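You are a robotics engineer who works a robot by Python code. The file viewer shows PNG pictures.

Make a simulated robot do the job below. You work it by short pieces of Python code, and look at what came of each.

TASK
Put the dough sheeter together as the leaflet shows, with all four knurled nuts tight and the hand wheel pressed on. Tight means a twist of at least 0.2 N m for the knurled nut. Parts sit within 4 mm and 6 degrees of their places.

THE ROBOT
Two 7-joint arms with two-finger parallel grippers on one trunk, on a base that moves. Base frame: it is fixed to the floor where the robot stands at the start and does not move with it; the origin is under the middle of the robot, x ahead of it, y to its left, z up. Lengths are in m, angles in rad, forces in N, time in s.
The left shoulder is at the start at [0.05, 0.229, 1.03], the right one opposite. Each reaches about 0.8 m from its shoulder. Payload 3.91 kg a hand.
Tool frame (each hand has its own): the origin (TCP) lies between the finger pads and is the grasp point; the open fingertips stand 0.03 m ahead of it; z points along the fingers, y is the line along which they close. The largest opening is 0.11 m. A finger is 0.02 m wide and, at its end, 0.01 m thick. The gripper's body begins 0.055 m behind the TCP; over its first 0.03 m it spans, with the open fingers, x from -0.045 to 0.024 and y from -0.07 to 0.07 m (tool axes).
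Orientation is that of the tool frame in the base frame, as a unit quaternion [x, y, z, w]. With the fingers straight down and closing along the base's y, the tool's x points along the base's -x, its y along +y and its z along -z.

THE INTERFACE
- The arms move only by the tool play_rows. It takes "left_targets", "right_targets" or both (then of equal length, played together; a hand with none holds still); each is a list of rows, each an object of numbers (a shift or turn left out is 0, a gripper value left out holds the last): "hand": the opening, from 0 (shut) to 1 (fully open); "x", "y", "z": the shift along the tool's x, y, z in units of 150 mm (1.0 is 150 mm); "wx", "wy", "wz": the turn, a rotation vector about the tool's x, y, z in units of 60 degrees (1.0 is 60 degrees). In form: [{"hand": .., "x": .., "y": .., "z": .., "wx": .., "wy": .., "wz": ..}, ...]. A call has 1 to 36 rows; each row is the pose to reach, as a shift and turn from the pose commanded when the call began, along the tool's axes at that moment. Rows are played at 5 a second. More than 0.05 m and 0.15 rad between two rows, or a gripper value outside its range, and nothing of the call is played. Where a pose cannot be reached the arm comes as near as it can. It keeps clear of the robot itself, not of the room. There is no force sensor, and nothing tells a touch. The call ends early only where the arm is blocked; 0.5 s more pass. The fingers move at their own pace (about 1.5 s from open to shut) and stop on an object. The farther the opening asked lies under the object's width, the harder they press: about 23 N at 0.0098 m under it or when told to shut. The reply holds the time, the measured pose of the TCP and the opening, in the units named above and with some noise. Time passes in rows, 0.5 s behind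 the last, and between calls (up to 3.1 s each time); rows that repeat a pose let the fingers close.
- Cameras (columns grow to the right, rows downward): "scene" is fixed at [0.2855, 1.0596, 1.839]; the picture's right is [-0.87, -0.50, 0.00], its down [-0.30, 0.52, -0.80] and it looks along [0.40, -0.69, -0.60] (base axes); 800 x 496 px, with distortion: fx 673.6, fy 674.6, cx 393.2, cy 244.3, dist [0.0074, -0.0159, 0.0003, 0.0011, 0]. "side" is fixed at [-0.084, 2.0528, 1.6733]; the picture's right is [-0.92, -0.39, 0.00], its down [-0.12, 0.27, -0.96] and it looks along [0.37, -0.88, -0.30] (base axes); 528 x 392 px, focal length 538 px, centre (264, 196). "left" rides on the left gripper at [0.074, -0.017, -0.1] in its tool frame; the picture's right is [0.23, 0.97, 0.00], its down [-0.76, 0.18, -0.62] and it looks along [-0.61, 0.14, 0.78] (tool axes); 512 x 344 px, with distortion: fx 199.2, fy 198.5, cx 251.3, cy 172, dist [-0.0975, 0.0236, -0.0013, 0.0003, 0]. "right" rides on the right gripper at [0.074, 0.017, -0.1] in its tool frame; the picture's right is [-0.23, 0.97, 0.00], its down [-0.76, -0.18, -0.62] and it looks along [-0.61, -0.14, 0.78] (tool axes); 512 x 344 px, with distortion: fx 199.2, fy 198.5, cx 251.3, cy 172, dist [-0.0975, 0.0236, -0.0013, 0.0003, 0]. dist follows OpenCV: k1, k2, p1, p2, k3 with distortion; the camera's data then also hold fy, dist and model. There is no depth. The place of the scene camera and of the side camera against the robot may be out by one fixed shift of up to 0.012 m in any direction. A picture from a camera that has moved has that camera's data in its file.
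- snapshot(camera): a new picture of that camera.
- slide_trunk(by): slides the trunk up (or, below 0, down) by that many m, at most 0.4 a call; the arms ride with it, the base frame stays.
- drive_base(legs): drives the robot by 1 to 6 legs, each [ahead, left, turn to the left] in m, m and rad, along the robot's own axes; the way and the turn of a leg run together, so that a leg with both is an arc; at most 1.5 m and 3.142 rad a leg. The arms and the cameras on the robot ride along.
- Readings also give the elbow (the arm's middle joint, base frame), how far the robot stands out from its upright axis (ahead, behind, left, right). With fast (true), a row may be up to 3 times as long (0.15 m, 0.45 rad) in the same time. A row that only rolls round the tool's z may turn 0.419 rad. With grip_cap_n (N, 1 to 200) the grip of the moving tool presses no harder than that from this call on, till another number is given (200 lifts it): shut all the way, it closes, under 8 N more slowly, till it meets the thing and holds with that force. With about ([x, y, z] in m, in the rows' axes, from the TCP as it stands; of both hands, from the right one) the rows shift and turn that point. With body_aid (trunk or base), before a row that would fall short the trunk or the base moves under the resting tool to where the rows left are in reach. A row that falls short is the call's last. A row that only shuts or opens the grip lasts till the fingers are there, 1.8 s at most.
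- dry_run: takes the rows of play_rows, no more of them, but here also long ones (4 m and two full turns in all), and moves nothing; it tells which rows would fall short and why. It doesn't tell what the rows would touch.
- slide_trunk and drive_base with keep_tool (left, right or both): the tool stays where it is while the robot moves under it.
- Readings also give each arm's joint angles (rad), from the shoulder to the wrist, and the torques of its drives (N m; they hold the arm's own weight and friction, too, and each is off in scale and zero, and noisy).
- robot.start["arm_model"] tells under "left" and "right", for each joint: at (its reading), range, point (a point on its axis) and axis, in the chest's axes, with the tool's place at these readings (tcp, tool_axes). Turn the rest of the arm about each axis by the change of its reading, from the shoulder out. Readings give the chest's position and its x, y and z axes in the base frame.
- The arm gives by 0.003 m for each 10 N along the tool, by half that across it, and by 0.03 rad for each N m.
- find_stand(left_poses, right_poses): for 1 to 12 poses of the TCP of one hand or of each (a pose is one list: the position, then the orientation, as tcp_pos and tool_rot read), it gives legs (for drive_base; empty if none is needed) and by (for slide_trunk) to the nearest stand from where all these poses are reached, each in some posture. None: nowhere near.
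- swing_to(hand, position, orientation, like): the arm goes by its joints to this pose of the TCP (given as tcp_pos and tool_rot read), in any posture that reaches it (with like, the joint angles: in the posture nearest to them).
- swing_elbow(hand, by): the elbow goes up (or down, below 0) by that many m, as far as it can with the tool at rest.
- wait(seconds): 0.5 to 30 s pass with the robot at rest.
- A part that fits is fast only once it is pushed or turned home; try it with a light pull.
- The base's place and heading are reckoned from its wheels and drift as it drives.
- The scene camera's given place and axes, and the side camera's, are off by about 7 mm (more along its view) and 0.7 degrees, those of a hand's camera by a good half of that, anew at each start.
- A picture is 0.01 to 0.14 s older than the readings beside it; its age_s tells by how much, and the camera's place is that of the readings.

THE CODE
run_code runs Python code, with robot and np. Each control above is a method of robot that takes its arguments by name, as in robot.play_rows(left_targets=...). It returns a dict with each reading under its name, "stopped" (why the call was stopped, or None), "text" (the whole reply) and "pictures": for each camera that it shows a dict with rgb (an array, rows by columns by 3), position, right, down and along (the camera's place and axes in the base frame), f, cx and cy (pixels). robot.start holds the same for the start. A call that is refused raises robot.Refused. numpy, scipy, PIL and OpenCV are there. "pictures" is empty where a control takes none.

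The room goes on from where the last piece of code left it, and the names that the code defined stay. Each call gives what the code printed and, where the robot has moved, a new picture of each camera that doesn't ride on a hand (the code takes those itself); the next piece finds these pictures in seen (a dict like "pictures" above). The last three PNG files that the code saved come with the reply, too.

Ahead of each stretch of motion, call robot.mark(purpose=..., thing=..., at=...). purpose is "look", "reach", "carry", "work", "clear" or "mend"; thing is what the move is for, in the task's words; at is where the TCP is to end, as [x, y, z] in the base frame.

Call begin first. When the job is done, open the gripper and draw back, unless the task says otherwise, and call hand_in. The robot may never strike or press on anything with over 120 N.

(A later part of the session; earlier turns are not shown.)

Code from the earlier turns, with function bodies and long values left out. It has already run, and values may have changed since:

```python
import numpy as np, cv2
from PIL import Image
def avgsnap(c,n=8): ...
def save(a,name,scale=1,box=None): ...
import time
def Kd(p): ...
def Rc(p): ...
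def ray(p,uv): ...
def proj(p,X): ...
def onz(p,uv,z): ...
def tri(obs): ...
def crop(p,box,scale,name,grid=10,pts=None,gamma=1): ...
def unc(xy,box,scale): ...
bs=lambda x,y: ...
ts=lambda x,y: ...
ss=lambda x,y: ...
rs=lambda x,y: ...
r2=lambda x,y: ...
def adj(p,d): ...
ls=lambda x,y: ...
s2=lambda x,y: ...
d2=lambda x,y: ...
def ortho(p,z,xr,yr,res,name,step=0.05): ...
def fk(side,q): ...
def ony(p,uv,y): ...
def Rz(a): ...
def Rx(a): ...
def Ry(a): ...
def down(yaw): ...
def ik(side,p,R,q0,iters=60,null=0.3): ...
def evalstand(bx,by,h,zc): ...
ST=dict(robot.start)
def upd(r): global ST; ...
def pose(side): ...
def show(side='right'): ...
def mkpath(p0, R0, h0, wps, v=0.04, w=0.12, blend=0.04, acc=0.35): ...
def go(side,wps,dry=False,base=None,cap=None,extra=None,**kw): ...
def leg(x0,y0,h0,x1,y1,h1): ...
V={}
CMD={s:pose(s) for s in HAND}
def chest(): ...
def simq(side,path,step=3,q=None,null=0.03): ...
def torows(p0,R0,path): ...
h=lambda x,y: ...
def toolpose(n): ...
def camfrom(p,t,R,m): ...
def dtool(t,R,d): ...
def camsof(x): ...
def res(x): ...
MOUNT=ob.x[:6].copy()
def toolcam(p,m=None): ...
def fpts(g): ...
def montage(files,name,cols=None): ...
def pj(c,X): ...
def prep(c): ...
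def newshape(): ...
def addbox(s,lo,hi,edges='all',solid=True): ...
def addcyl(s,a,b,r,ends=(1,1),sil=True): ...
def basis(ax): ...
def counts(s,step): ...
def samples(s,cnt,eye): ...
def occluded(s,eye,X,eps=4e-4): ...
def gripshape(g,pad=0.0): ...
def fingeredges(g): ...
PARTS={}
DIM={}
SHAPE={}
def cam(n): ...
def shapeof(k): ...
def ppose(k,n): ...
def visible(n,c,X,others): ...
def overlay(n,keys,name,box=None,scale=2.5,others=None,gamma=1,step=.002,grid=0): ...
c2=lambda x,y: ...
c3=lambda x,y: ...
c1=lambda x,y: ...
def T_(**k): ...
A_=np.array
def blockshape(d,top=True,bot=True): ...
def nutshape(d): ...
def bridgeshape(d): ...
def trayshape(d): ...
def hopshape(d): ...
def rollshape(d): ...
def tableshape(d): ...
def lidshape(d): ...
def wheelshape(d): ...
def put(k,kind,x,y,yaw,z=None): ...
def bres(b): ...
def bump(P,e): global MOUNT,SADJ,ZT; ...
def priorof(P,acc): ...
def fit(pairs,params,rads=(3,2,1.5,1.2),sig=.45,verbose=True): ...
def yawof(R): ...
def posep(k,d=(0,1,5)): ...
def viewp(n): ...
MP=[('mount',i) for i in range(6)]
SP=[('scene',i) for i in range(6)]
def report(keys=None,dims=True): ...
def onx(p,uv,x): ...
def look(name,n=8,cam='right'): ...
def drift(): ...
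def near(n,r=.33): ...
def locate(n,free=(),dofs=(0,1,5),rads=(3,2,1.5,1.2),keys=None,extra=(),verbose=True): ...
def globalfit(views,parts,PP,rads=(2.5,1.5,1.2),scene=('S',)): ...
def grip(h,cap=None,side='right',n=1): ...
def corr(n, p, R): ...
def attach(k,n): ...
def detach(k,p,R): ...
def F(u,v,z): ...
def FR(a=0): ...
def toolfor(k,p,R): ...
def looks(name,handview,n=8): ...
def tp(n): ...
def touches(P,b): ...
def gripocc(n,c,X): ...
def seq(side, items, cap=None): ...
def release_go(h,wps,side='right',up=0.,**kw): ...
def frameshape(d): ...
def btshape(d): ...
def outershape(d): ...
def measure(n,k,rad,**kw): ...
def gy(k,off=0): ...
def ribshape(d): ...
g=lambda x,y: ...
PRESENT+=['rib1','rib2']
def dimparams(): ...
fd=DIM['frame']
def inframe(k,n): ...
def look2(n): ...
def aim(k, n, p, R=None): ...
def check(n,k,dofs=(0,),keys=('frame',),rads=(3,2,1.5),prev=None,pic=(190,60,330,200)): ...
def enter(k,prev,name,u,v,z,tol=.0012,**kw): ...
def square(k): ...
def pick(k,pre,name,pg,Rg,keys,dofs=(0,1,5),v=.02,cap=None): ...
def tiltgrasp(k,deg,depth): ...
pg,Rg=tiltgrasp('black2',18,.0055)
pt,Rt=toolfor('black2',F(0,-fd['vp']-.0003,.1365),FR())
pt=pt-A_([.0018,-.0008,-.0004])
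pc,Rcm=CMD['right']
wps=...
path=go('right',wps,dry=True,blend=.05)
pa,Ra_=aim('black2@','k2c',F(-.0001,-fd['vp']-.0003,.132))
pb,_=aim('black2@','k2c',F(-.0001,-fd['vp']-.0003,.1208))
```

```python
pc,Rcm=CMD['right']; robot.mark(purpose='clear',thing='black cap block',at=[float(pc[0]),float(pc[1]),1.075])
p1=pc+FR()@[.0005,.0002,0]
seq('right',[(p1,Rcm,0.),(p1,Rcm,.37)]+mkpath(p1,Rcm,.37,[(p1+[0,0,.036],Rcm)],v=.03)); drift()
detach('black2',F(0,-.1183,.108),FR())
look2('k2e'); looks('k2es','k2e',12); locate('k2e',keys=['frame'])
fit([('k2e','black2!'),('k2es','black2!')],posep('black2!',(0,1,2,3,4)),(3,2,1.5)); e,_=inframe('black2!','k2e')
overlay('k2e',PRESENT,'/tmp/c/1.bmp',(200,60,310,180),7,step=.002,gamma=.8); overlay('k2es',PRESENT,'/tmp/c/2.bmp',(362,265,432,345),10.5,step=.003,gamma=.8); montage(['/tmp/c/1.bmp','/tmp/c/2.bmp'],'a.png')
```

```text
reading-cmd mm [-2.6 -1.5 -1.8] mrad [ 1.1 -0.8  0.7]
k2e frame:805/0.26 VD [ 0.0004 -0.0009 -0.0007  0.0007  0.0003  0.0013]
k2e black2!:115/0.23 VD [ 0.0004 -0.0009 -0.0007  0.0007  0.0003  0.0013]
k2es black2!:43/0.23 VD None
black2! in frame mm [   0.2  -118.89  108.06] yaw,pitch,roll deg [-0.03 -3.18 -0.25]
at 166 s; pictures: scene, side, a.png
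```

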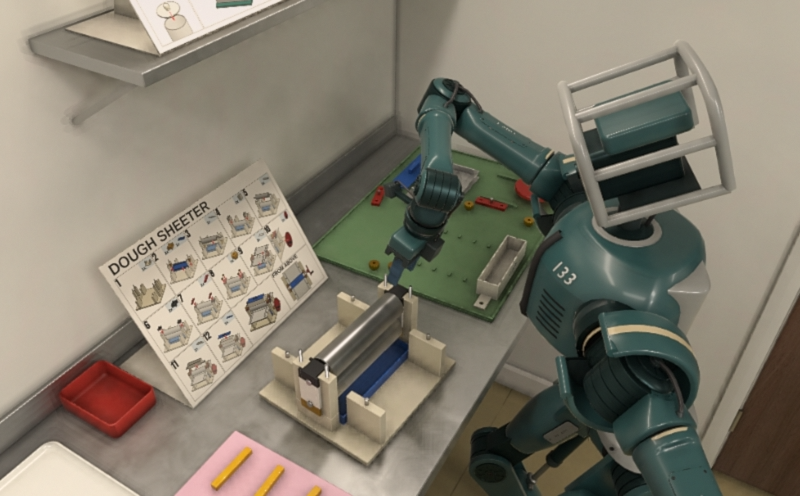

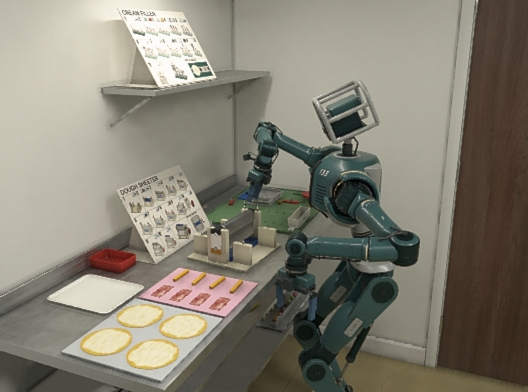

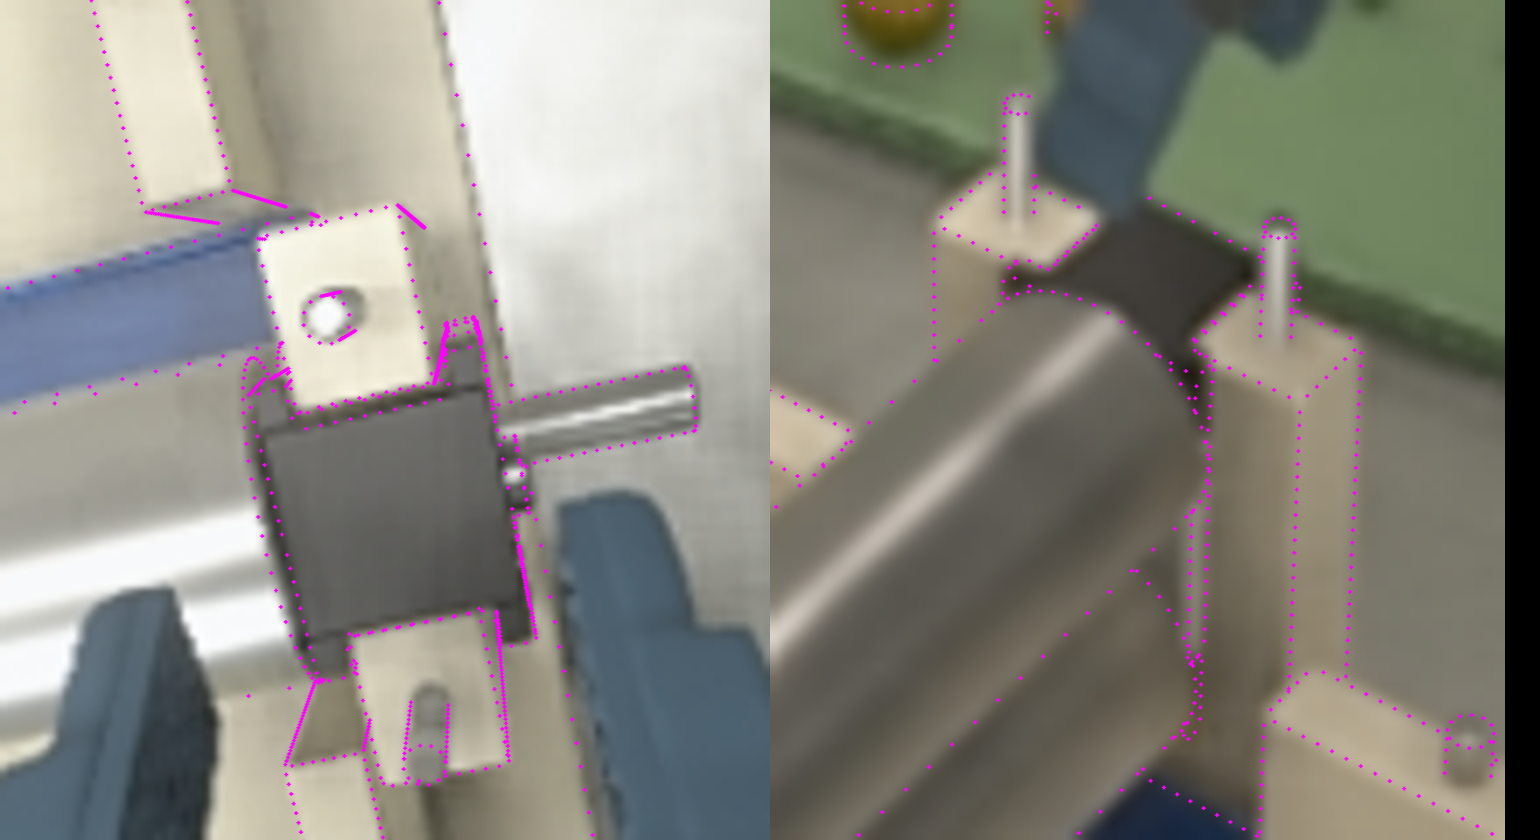

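```python
PARTS['black2!']['R']=FR(); PARTS['black2!']['p']=F(0,-.1186,.108)
def frameshape(d):
    s=newshape(); A=np.array; ez=A([0,0,1.])
    addbox(s,A([-d['pa'],-d['pb'],-d['pt']]),A([d['pa'],d['pb'],0]),'t')
    for sv in (-1,1):
        v0,v1=sv*(d['vp']-d['pv']),sv*(d['vp']+d['pv'])
        addbox(s,A([-d['us']-d['pu'],v0,0]),A([d['us']+d['pu'],v1,d['hs']]),'v')
        for v in (v0,v1): s['segs'].append(((-d['us']+d['pu'],v,d['hs']),(d['us']-d['pu'],v,d['hs'])))
        for su in (-1,1):
            addbox(s,A([su*(d['us']-d['pu']),v0,d['hs']]),A([su*(d['us']+d['pu']),v1,d['hp']]),'tv')
            addcyl(s,(su*d['ut'],sv*d['vp'],d['hp']+.002),(su*d['ut'],sv*d['vp'],d['hp']+d['ls']-.001),d['rs'],(0,0)); s['circ'].append((A([su*d['ut'],sv*d['vp'],d['hp']+d['ls']]),ez,d['rt']))
            addbox(s,A([su*d['w0'],sv*(d['vw']-d['wv']),0]),A([su*d['w1'],sv*(d['vw']+d['wv']),d['hw']]),'tv')
            addcyl(s,(su*d['up'],sv*d['vw'],d['hw']+.002),(su*d['up'],sv*d['vw'],d['hw']+d['lp']-.001),d['rp'],(0,0)); s['circ'].append((A([su*d['up'],sv*d['vw'],d['hw']+d['lp']]),ez,d['rq']))
    return s
SHAPE['frame']=frameshape; fd.update(ut=.0278,rs=.003,rt=.0022,rq=.003,lp=.011,up=.0873)
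fv=['w0','w1','bt3','f1','b1c','b1e','b1g','b2c','b2e','b2g','r1c','r1e','wh1c','wh1e','wh2c','wh2e','r2c','r2e','k1c','k1e','k2c','k2d','k2e']
t0=time.time()
tray0=['white1','white2','black1','black2','brass1','brass2','nutA','nutB','nutC','nutD','bridge1','bridge2','hopper','roll2']
tv=['w2','w3','bt0','b1a','wh1a','wh2a']
pairs=[(n,'frame') for n in fv+['S']]+[(n,'fing') for n in ['w0','w1','f1','b1g','b2g','k1e','k2e','r1e']]+[(n,k) for n in ['w0','w1','S']+tv for k in ['nutA','nutB','nutC','nutD','bridge1','bridge2','hopper'] if k in V[n]['parts']]
params=MP+SP+[p for n in fv+tv for p in viewp(n)]+[('dg',n) for n in ['w0','w1','f1','b1g','b2g','k1e','k2e','r1e']]+posep('frame',(0,1,2,5))+[('dim',('frame',),a) for a in fd if a not in('pt','hs')]
acc,sd=fit(pairs,params,(2,1.5,1.2)); print(time.time()-t0); print('MOUNT',MOUNT,sd[:6]); report(['frame'],False); print({a:round(float(b)*1000,2) for a,b in fd.items()})
overlay('k2d',['frame'],'/tmp/c/1.bmp',(225,80,285,195),8,step=.001,others=V['k2d']['parts']); overlay('wh1e',['frame'],'/tmp/c/2.bmp',(215,100,275,215),8,step=.001,others=V['wh1e']['parts']); overlay('k1c',['frame'],'/tmp/c/3.bmp',(220,80,280,195),8,step=.001,others=V['k1c']['parts']); montage(['/tmp/c/1.bmp','/tmp/c/2.bmp','/tmp/c/3.bmp'],'a.png')
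```

```text
w0 frame:600/0.22 fing:185/0.22 nutA:35/0.17 nutB:35/0.19 nutC:35/0.14 bridge1:87/0.14 bridge2:84/0.20 hopper:119/0.24 VD [-0.0006 -0.0005  0.0002 -0.0019 -0.0004 -0.0005]
w1 frame:553/0.17 fing:172/0.15 nutA:50/0.28 nutB:46/0.23 nutC:36/0.15 bridge1:11/0.05 bridge2:92/0.12 hopper:12/0.18 VD [-0.0006  0.0004  0.0009  0.0005 -0.001   0.0021]
bt3 frame:125/0.10 VD [-0.0004  0.0018  0.0018 -0.0032 -0.006   0.0019]
f1 frame:656/0.25 fing:174/0.28 VD [ 0.0004 -0.0011  0.0007  0.0007 -0.0034  0.0002]
b1c frame:596/0.22 VD [ 0.0019 -0.0011  0.0005 -0.001  -0.0024  0.0011]
b1e frame:577/0.24 VD [ 0.0014 -0.001  -0.0002 -0.0015 -0.0026  0.0015]
b1g frame:770/0.27 fing:169/0.22 VD [ 0.0017 -0.0015 -0.0002 -0.0012 -0.0011  0.0021]
b2c frame:854/0.20 VD [ 0.0021 -0.0002 -0.0003 -0.0026  0.0055  0.0044]
b2e frame:827/0.22 VD [ 0.0019 -0.0011 -0.0001  0.0009  0.0008 -0.0021]
b2g frame:1017/0.23 fing:171/0.28 VD [ 0.0016 -0.0008  0.0007  0.0004  0.0018 -0.001 ]
r1c frame:288/0.21 VD [ 0.0004 -0.0002 -0.0009  0.004   0.0021  0.0019]
r1e frame:512/0.20 fing:184/0.25 VD [-0.0004 -0.0013 -0.0008  0.0035 -0.0021 -0.0001]
wh1c frame:544/0.21 VD [ 0.0015 -0.0007  0.0002 -0.0025  0.0008 -0.0015]
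wh1e frame:484/0.26 VD [ 0.0019 -0.0008  0.0015 -0.0012 -0.0018 -0.0024]
wh2c frame:710/0.19 VD [ 0.0015 -0.0003 -0.0005  0.0012  0.002   0.0028]
wh2e frame:658/0.22 VD [ 0.0018 -0.0009  0.0005  0.0015  0.0021  0.0027]
r2c frame:270/0.18 VD [ 0.0004  0.001  -0.0008  0.003  -0.0002 -0.0036]
r2e frame:446/0.22 VD [ 0.0007  0.0001  0.0007  0.0032 -0.0019 -0.0035]
k1c frame:411/0.29 VD [ 0.0007 -0.0004 -0.0007  0.0022  0.0006 -0.0028]
k1e frame:522/0.22 fing:167/0.24 VD [ 0.0016 -0.0003 -0.0012  0.0013  0.0034 -0.0025]
k2c frame:745/0.23 VD [ 0.0006 -0.0004 -0.0006  0.0001 -0.0002  0.0007]
k2d frame:721/0.23 VD [-0.0003 -0.0007 -0.0006  0.0002  0.0007  0.0014]
k2e frame:803/0.21 fing:188/0.29 VD [-0.0002 -0.0004 -0.0001 -0.      0.0009  0.0023]
S frame:969/0.25 nutA:43/0.46 nutB:42/0.36 nutC:38/0.24 nutD:38/0.29 bridge1:101/0.19 bridge2:103/0.21 hopper:292/0.36 VD None
w2 nutB:10/0.35 nutD:41/0.23 bridge1:41/0.14 bridge2:123/0.12 hopper:168/0.11 VD [ 0.0007  0.0002 -0.0007 -0.0007 -0.0023 -0.0008]
w3 nutC:58/0.16 bridge1:148/0.09 hopper:205/0.17 VD [ 0.0002  0.0001 -0.0001  0.0013 -0.0008  0.0007]
bt0 nutA:67/0.20 nutB:70/0.20 bridge2:49/0.21 hopper:129/0.33 VD [-0.0009  0.0006  0.0009  0.0006 -0.0025 -0.0032]
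b1a nutC:70/0.11 bridge1:96/0.10 VD [-0.     -0.0015  0.0007 -0.0006  0.0013 -0.0008]
wh1a nutA:70/0.20 nutB:67/0.14 bridge2:99/0.21 hopper:52/0.12 VD [ 0.0003  0.     -0.0008  0.002   0.0004  0.0019]
wh2a nutA:54/0.21 nutB:53/0.24 nutC:60/0.15 bridge1:110/0.14 VD [ 0.0003 -0.0001  0.0004  0.0033 -0.0013 -0.0001]
25.69257116317749
MOUNT [ 0.004   0.0005  0.0005  0.0003 -0.0015  0.0057] [0.0001 0.0001 0.0002 0.0006 0.0007 0.0007]
   frame [0.741  0.3523 0.8715] yaw -6.17
{'pa': 124.33, 'pb': 139.95, 'pt': 10.0, 'vp': 117.89, 'pv': 9.68, 'us': 27.89, 'pu': 11.81, 'hs': 35.8, 'hp': 126.2, 'ls': 28.72, 'rs': 2.87, 'w0': 50.54, 'w1': 121.29, 'vw': 91.85, 'wv': 7.58, 'hw': 76.2, 'up': 87.83, 'lp': 11.35, 'rp': 3.97, 'ut': 28.01, 'rt': 1.9, 'rq': 2.66}
at 166 s; pictures: a.png
```

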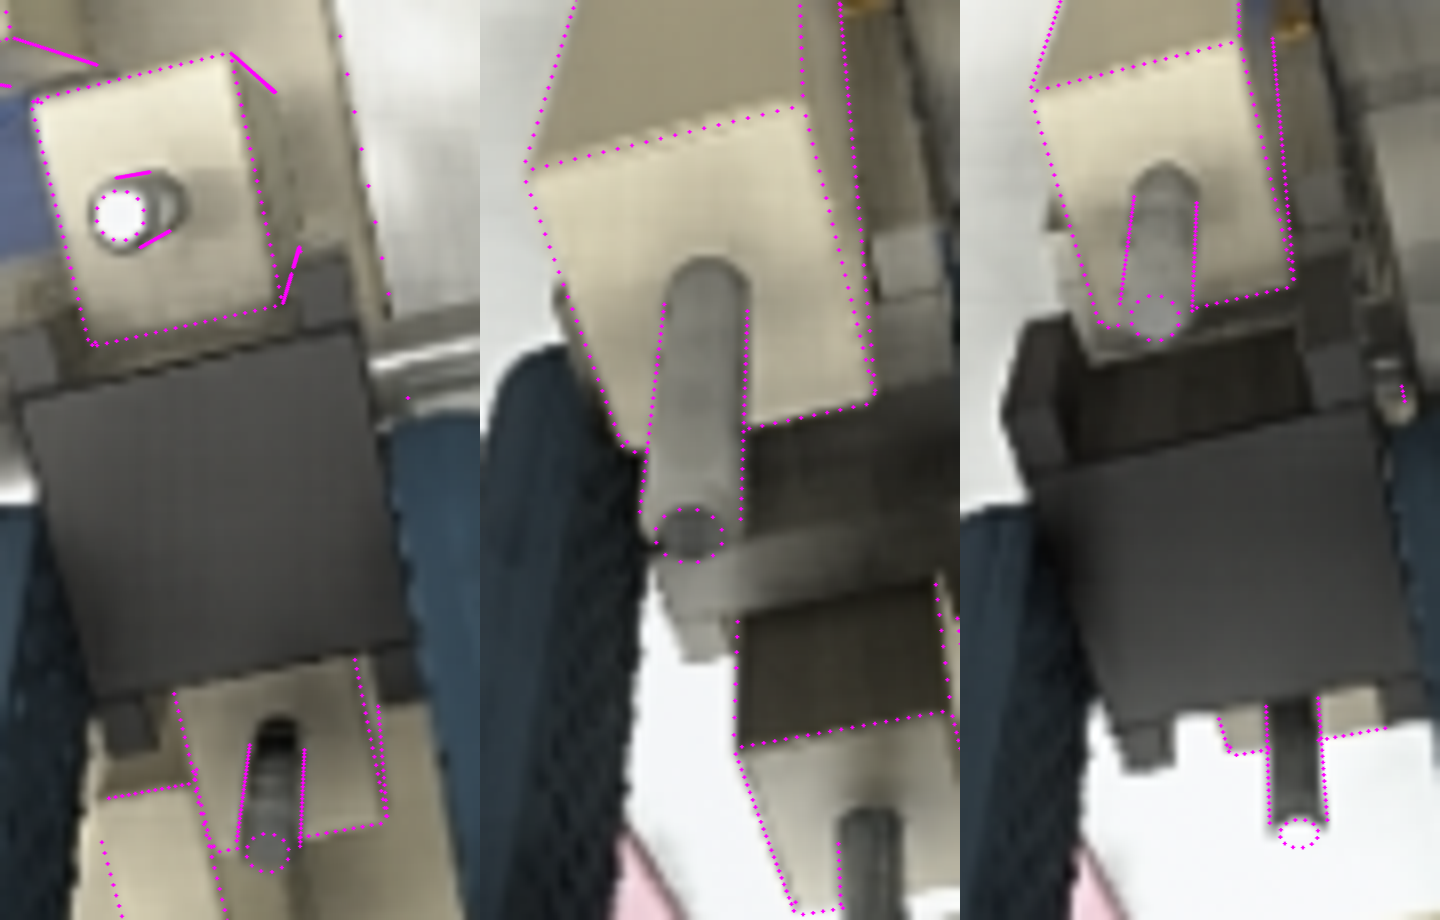

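```python
for k in PRESENT:
    if k.endswith('!'): PARTS[k]['p']=PARTS[k]['p']+[-.0005,.0002,-.0002]
fd['hs']=.0365
b=PARTS['bridge1']['p']; Rg=gy('bridge1',-90); pg=b+[0,0,.0017+.03]; pc,Rcm=CMD['right']
robot.mark(purpose='reach',thing='red bridge',at=[float(a) for a in pg])
wps=[((.75,.08,1.075),down(np.radians(-160)),.55),(pg+[0,.03,.09],Rg,.82),(pg+[0,0,.04],Rg,.82,.7)]
go('right',wps,blend=.06); show(); drift()
look2('g1a'); locate('g1a',free=['bridge1'],keys=['bridge1','nutC','nutD','rib1','wheel','table1','hopper']); report(['bridge1'],False); overlay('g1a',PRESENT,'a.png',(0,0,512,260),2.9,gamma=.8,step=.003)
```

```text
t 170.1 right [ 0.7541 -0.3065  0.9379] x [-0.0424  0.9991  0.0001] z [-0.0028 -0.0001 -1.    ] gap 0.0896 
  q [1.595, 2.185, -1.62, 1.934, -1.593, 1.552, -1.421] tau [-3.62, 0.27, 4.32, 0.18, 0.02, 0.07, 0.36] elbow [0.4554, -0.3422, 1.1351] chest [0.3467, 0.1516, 1.14]
reading-cmd mm [-1.4 -1.2 -0.4] mrad [-0.1  2.8 -1.6]
g1a bridge1:201/0.12 nutC:87/0.15 nutD:71/0.34 rib1:79/0.09 wheel:22/0.20 table1:62/0.49 hopper:24/0.15 VD [-0.002   0.0007 -0.0009 -0.001   0.0014 -0.0036]
 bridge1 [ 0.7557 -0.3054  0.8666] yaw 2.72
at 170 s; pictures: scene, side, a.png
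```

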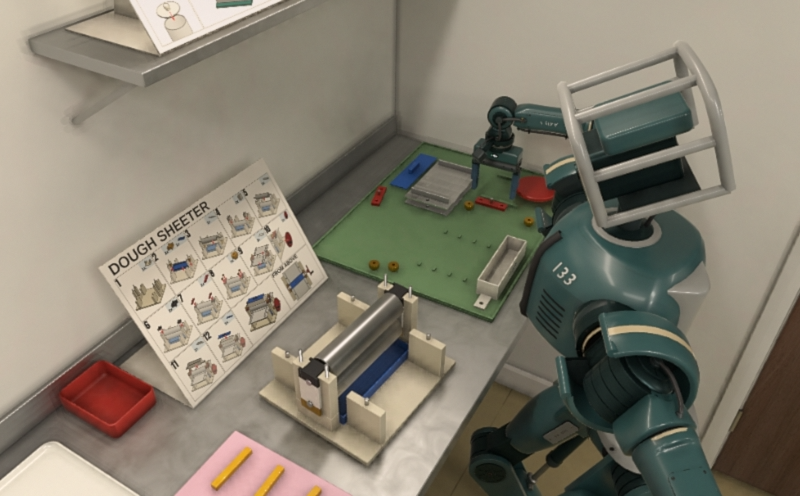

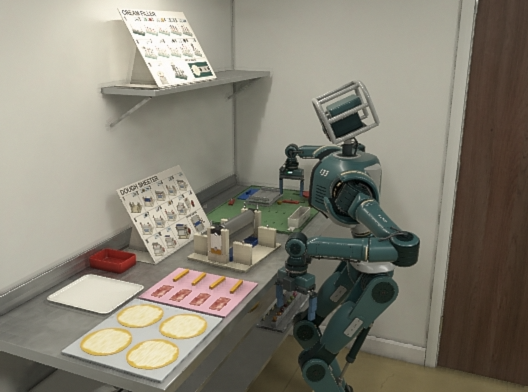

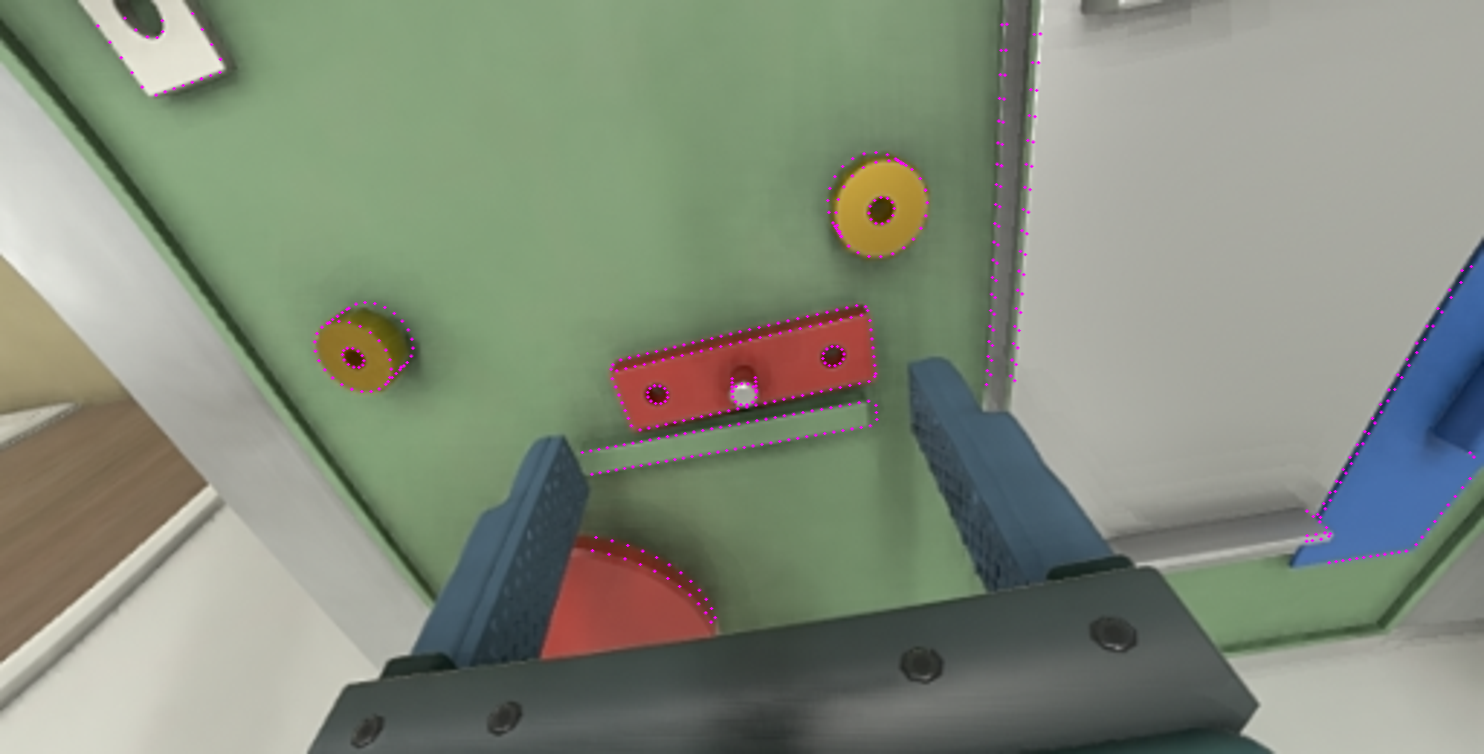

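```python
b=PARTS['bridge1']['p']; pick('bridge1','g1a','g1b',b+[0,0,.0318],gy('bridge1',-90),['bridge1','nutC','nutD','rib1','hopper'],v=.015)
ZS=fd['hp']+fd['ls']
pt,Rt=toolfor('bridge1',F(0,fd['vp'],ZS+.0035),FR()); pt=pt-A_([.0006,-.0006,-.0003]); pc,Rcm=CMD['right']
robot.mark(purpose='carry',thing='red bridge',at=[float(pt[0]),float(pt[1]),1.03])
wps=[(pc+[0,0,.07],Rcm),((.79,-.12,1.06),Rcm),((.765,.18,1.085),Rt),(pt+[0,-.05,.02],Rt),(pt+[0,0,.016],Rt,None,.7),(pt,Rt,None,.3)]
go('right',wps,blend=.05); show(); drift()
e,Rb=check('g1c','bridge1@',dofs=(0,1,2,3,4,5),rads=(4,3,2,1.5),pic=(170,80,350,200)); print(PARTS['bridge1@']['p']); overlay('g1c',PRESENT,'a.png',(0,0,512,260),2.9,step=.003)
```

```text
reading-cmd mm [-0. -0. -0.] mrad [-1.1  4.2 -0.1]
gap 0.0796
g1b bridge1:172/0.16 nutC:104/0.20 nutD:78/0.17 rib1:68/0.10 hopper:5/0.98 VD [-0.0009  0.0014 -0.0005 -0.0001  0.0047 -0.0049]
 bridge1 [ 0.7571 -0.3052  0.8666] yaw 2.56
bridge1 in tool [-0.0005  0.0003  0.0322] [ 2.2177  2.2208 -0.0023]
t 178.3 right [0.7517 0.4687 1.0603] x [0.1045 0.9945 0.0013] z [-0.0013  0.0015 -1.    ] gap 0.0796 
  q [1.796, -0.251, -1.536, 0.78, -1.4, 1.709, 0.023] tau [18.47, 1.3, 3.34, -2.24, 0.03, 0.13, 0.22] elbow [0.7111, 0.1749, 1.2048] chest [0.3466, 0.1518, 1.1408]
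reading-cmd mm [-1.2 -1.9 -2.2] mrad [ 0.  -1.8  1.6]
g1c frame:412/0.22 bridge1@:174/0.19 VD [ 0.0009 -0.0005 -0.0013  0.0026 -0.0037  0.0034]
bridge1@ in frame mm [ -0.14 118.5  157.68] yaw,pitch,roll deg [ 0.5  -0.54  2.52]
[-0.0001 -0.0003  0.032 ]
at 178 s; pictures: scene, side, b.png, a.png
```

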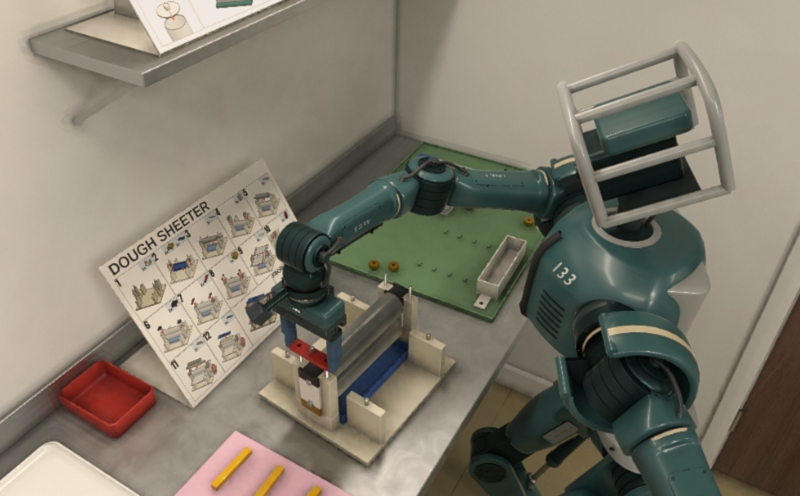

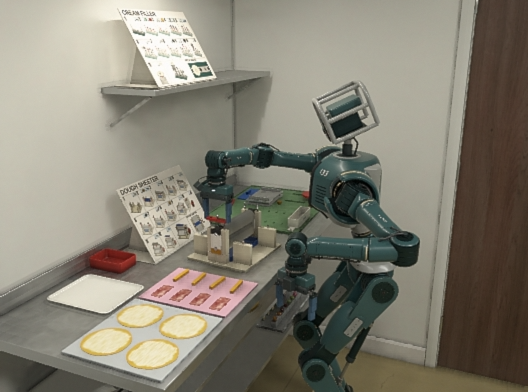

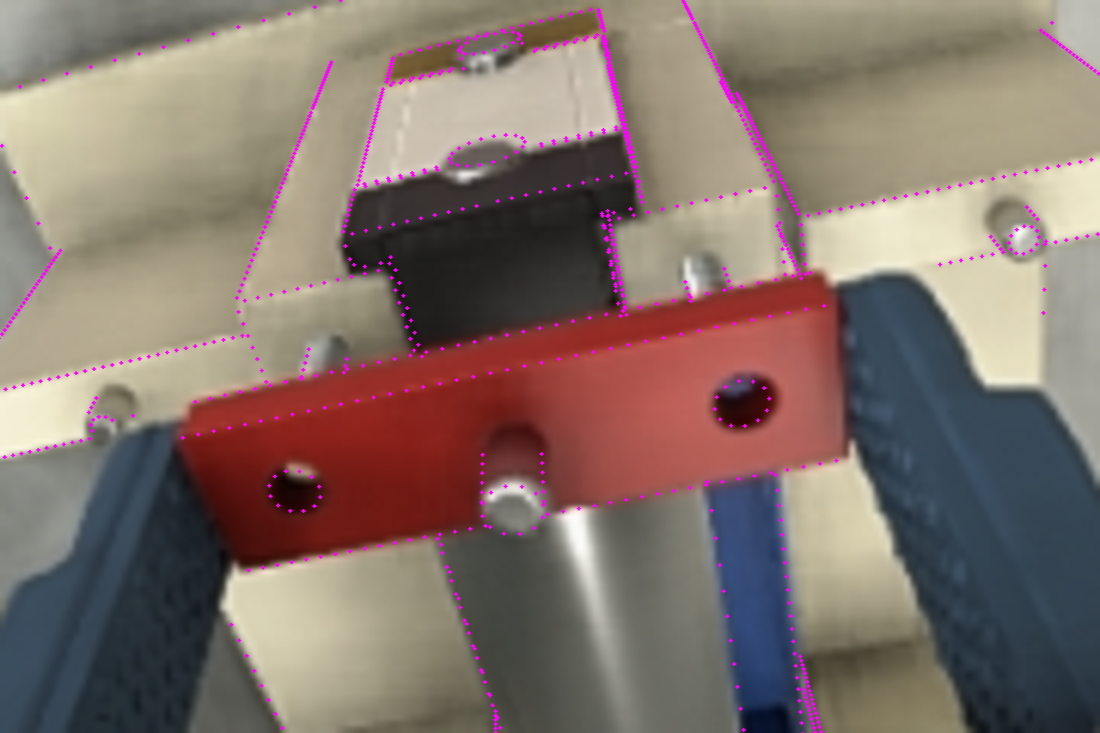

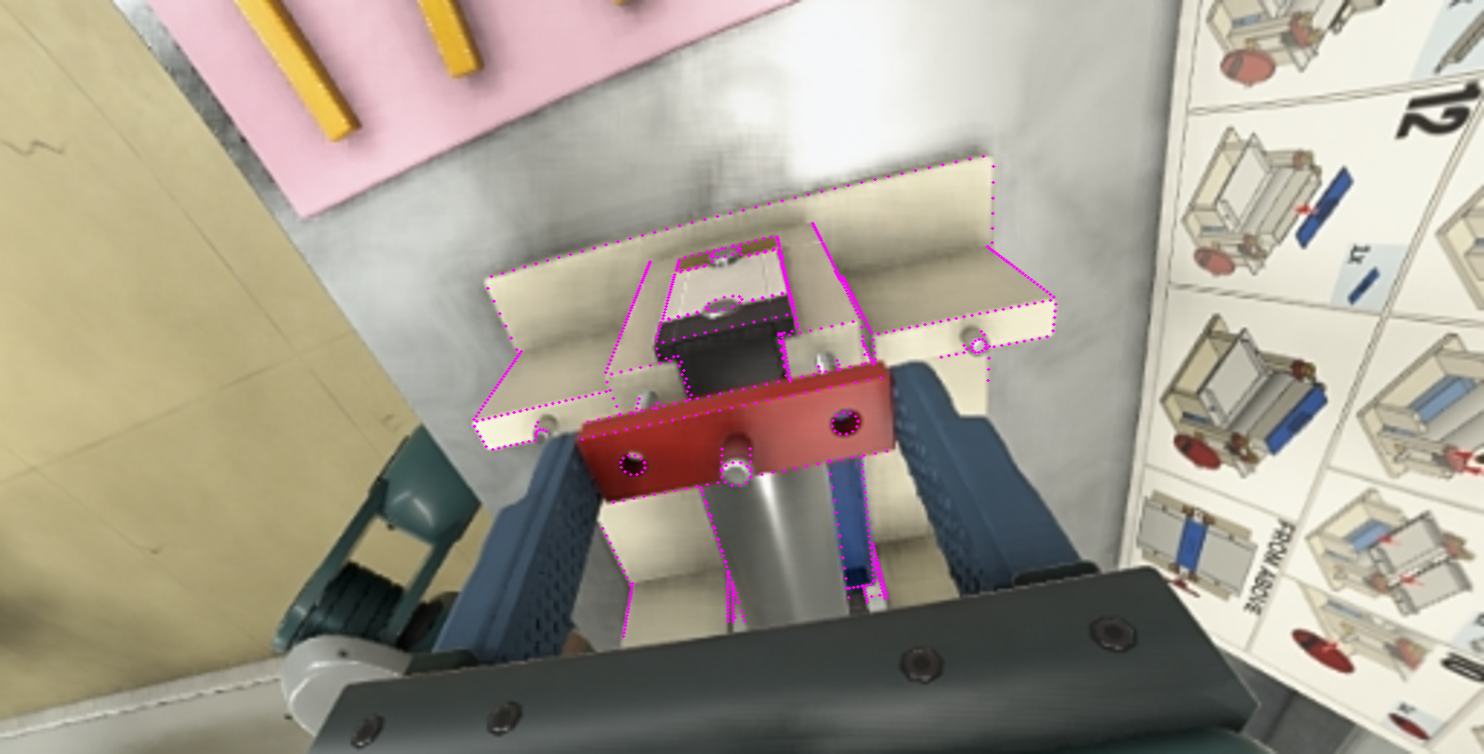

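```python
attach_backup=dict(PARTS['bridge1@'])
PARTS['bridge1@']['R']=toolpose('g1b')[1].T@FR()*0+tp('g1b')[1].T@PARTS['bridge1']['R']; PARTS['bridge1@']['p']=A_([-.0002,0,.0322])
V['g1b']['parts']=[k if k!='bridge1' else 'bridge1@' for k in V['g1b']['parts']]
DIM['bridge'].update(rh=.0035,us=.028,a=.04,H=.008)
acc,sd=fit([('g1b','bridge1@'),('g1c','bridge1@'),('g1a','bridge1')],posep('bridge1@',(0,1,2,5))+posep('bridge1',(0,1,2,5))+[('dim',('bridge',),a) for a in ('b','H','rh','lp','rp')],(2,1.5,1.2)); print(sd,{a:round(float(b)*1000,2) for a,b in DIM['bridge'].items()},PARTS['bridge1@']['p'])
fit([('g1c','frame'),('g1c','black1!'),('g1c','white1!'),('g1c','roll2!')],viewp('g1c')+posep('black1!',(0,1))+posep('white1!',(0,1))+posep('roll2!',(0,)),(2,1.5,1.2))
e,Rb=inframe('bridge1@','g1c'); overlay('g1c',PRESENT,'b.png',(170,80,350,200),7,step=.002,gamma=.8)
Image.fromarray(np.clip(V['g1c']['rgb'],0,255).astype(np.uint8)).crop((380,0,512,260)).resize((132*6,260*6),Image.LANCZOS).rotate(90,expand=True).save('c.png')
```

```text
g1b bridge1@:174/0.11 VD [-0.0009  0.0014 -0.0005 -0.0001  0.0047 -0.0049]
g1c bridge1@:174/0.26 VD [ 0.0009 -0.0005 -0.0013  0.0026 -0.0037  0.0034]
g1a bridge1:199/0.11 VD [-0.002   0.0007 -0.0009 -0.001   0.0014 -0.0036]
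[0.0003 0.0001 0.0005 0.0017 0.0001 0.0002 0.0005 0.0025 0.0001 0.0002 0.0001 0.0002 0.0001] {'a': 40.0, 'b': 10.99, 'H': 8.03, 'lp': 12.52, 'rp': 3.81, 'us': 28.0, 'rh': 3.63} [-0.0008 -0.      0.0329]
g1c frame:408/0.22 black1!:84/0.15 white1!:90/0.17 roll2!:37/0.25 VD [ 0.001  -0.0004 -0.0014  0.0017 -0.0035  0.0032]
bridge1@ in frame mm [  0.16 117.91 156.7 ] yaw,pitch,roll deg [ 0.17 -0.19  0.12]
at 178 s; pictures: b.png, c.png
```

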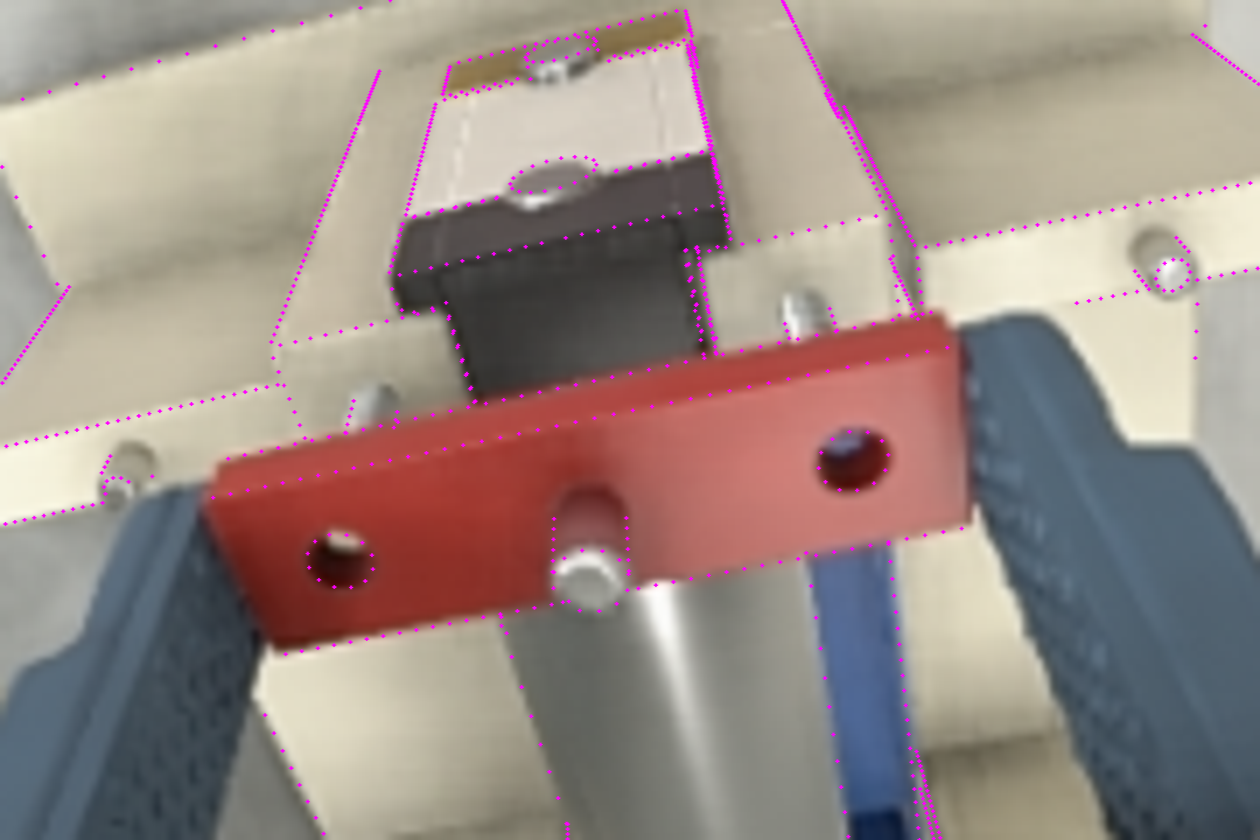

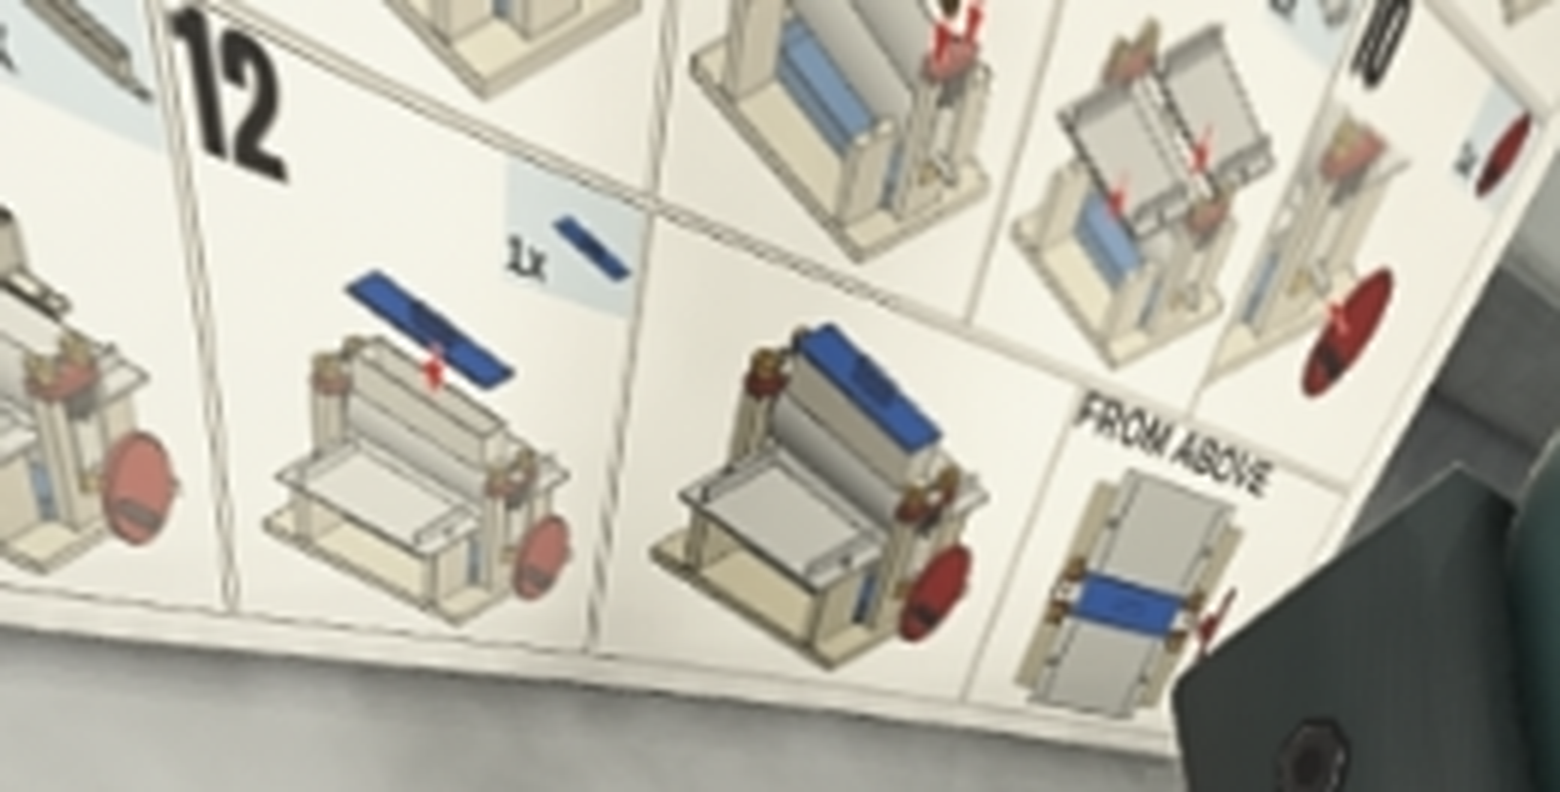

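```python
ok=enter('bridge1@','g1c','g1d',0,.118,ZS-.005,pic=None)
if ok:
    pb,Ra_=aim('bridge1@','g1d',F(0,.118,.1272))
    go('right',[(pb,Ra_)],v=.006); drift(); print(ST['right_joint torques'])
    e,Rb=check('g1e','bridge1@',prev='g1d',dofs=(0,2),pic=(170,80,350,200)); print(PARTS['bridge1@']['p'])
```

```text
reading-cmd mm [-2.  -1.6 -2.5] mrad [ 1.5 -0.4  1.6]
g1d frame:376/0.24 bridge1@:172/0.25 VD [ 0.     -0.0008 -0.0011  0.0036 -0.0036  0.0036]
bridge1@ in frame mm [ -0.91 117.26 149.68] yaw,pitch,roll deg [ 0.19 -0.18  0.23]
entered [-0.0011 -0.      0.0334]
reading-cmd mm [-2.5 -2.2  0.9] mrad [-2.8 -1.6 -1.2]
[15.94, 1.74, 3.01, -1.49, -0.15, -0.57, 0.17]
g1e frame:353/0.17 bridge1@:157/0.19 VD [-0.0009 -0.0007  0.0004 -0.0006 -0.0032  0.0008]
bridge1@ in frame mm [ -0.99 118.11 129.08] yaw,pitch,roll deg [ 0.03 -0.19 -0.02]
[-0.0009 -0.      0.033 ]
at 181 s; pictures: scene, side, b.png
```

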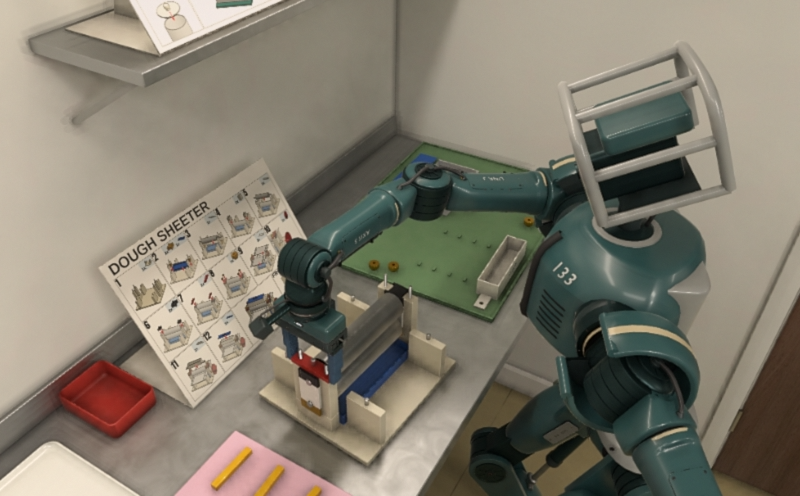

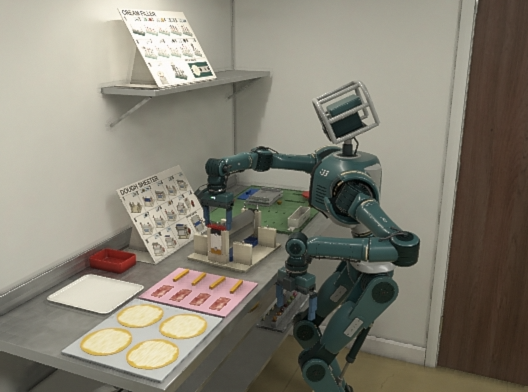

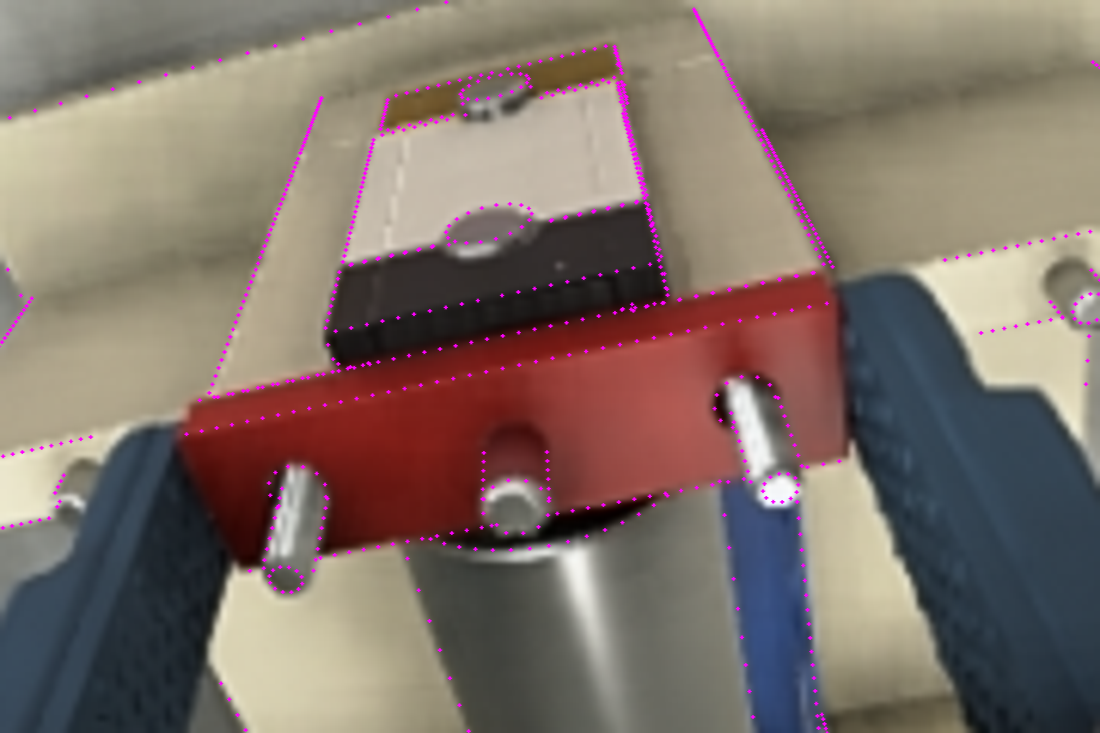

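```python
pc,Rcm=CMD['right']; robot.mark(purpose='clear',thing='red bridge',at=[float(pc[0]),float(pc[1]),1.075])
p1=pc+FR()@[.0008,0,.001]
seq('right',[(p1,Rcm,0.),(p1,Rcm,.83)]+mkpath(p1,Rcm,.83,[(p1+[0,0,.043],Rcm)],v=.03)); drift()
detach('bridge1',F(-.0004,.118,.1287),FR())
look2('g1f'); locate('g1f',keys=['frame']); fit([('g1f','bridge1!')],posep('bridge1!',(0,1,2,5)),(2,1.5)); inframe('bridge1!','g1f'); overlay('g1f',PRESENT,'b.png',(170,70,350,190),6,step=.002,gamma=.8)
b=PARTS['bridge2']['p']; Rg=gy('bridge2',-90); pg=b+[0,0,.0322]
robot.mark(purpose='reach',thing='red bridge',at=[float(a) for a in pg])
wps=[((.79,.18,1.075),Rz(-.3)@Rcm),(pg+[-.035,.04,.09],Rg,.82),(pg+[0,0,.04],Rg,.82,.7)]
go('right',wps,blend=.06); show(); drift()
look2('g2a'); locate('g2a',free=['bridge2'],keys=['bridge2','nutC','nutA','nutB','table1']); report(['bridge2'],False); overlay('g2a',PRESENT,'a.png',(0,0,512,260),2.9,gamma=.8,step=.003)
```

```text
reading-cmd mm [-2.4 -0.9 -0.2] mrad [ 0.  -1.8  1.6]
g1f frame:454/0.19 VD [-0.0004 -0.0012 -0.0013  0.0018 -0.0018  0.0017]
g1f bridge1!:188/0.18 VD [-0.0004 -0.0012 -0.0013  0.0018 -0.0018  0.0017]
bridge1! in frame mm [ -0.34 117.74 128.59] yaw,pitch,roll deg [-0.02  0.   -0.  ]
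t 188.0 right [ 1.0194 -0.1933  0.9396] x [ 0.9591  0.283  -0.002 ] z [-0.002  -0.0003 -1.    ] gap 0.0909 
  q [1.609, 1.225, -1.669, 1.005, -1.525, 1.529, -0.068] tau [11.03, -1.08, 3.47, -0.84, -0.05, -0.08, 0.19] elbow [0.7283, -0.2383, 1.1416] chest [0.3464, 0.1518, 1.1403]
reading-cmd mm [-0.4 -0.9  0.8] mrad [-0.3  2.   2.2]
g2a bridge2:200/0.12 nutA:40/0.20 nutB:48/0.18 table1:53/0.21 VD [ 0.0001 -0.0004  0.0015 -0.0011  0.0005  0.0021]
 bridge2 [ 1.0198 -0.1917  0.8666] yaw -73.45
at 188 s; pictures: scene, side, b.png, a.png
```

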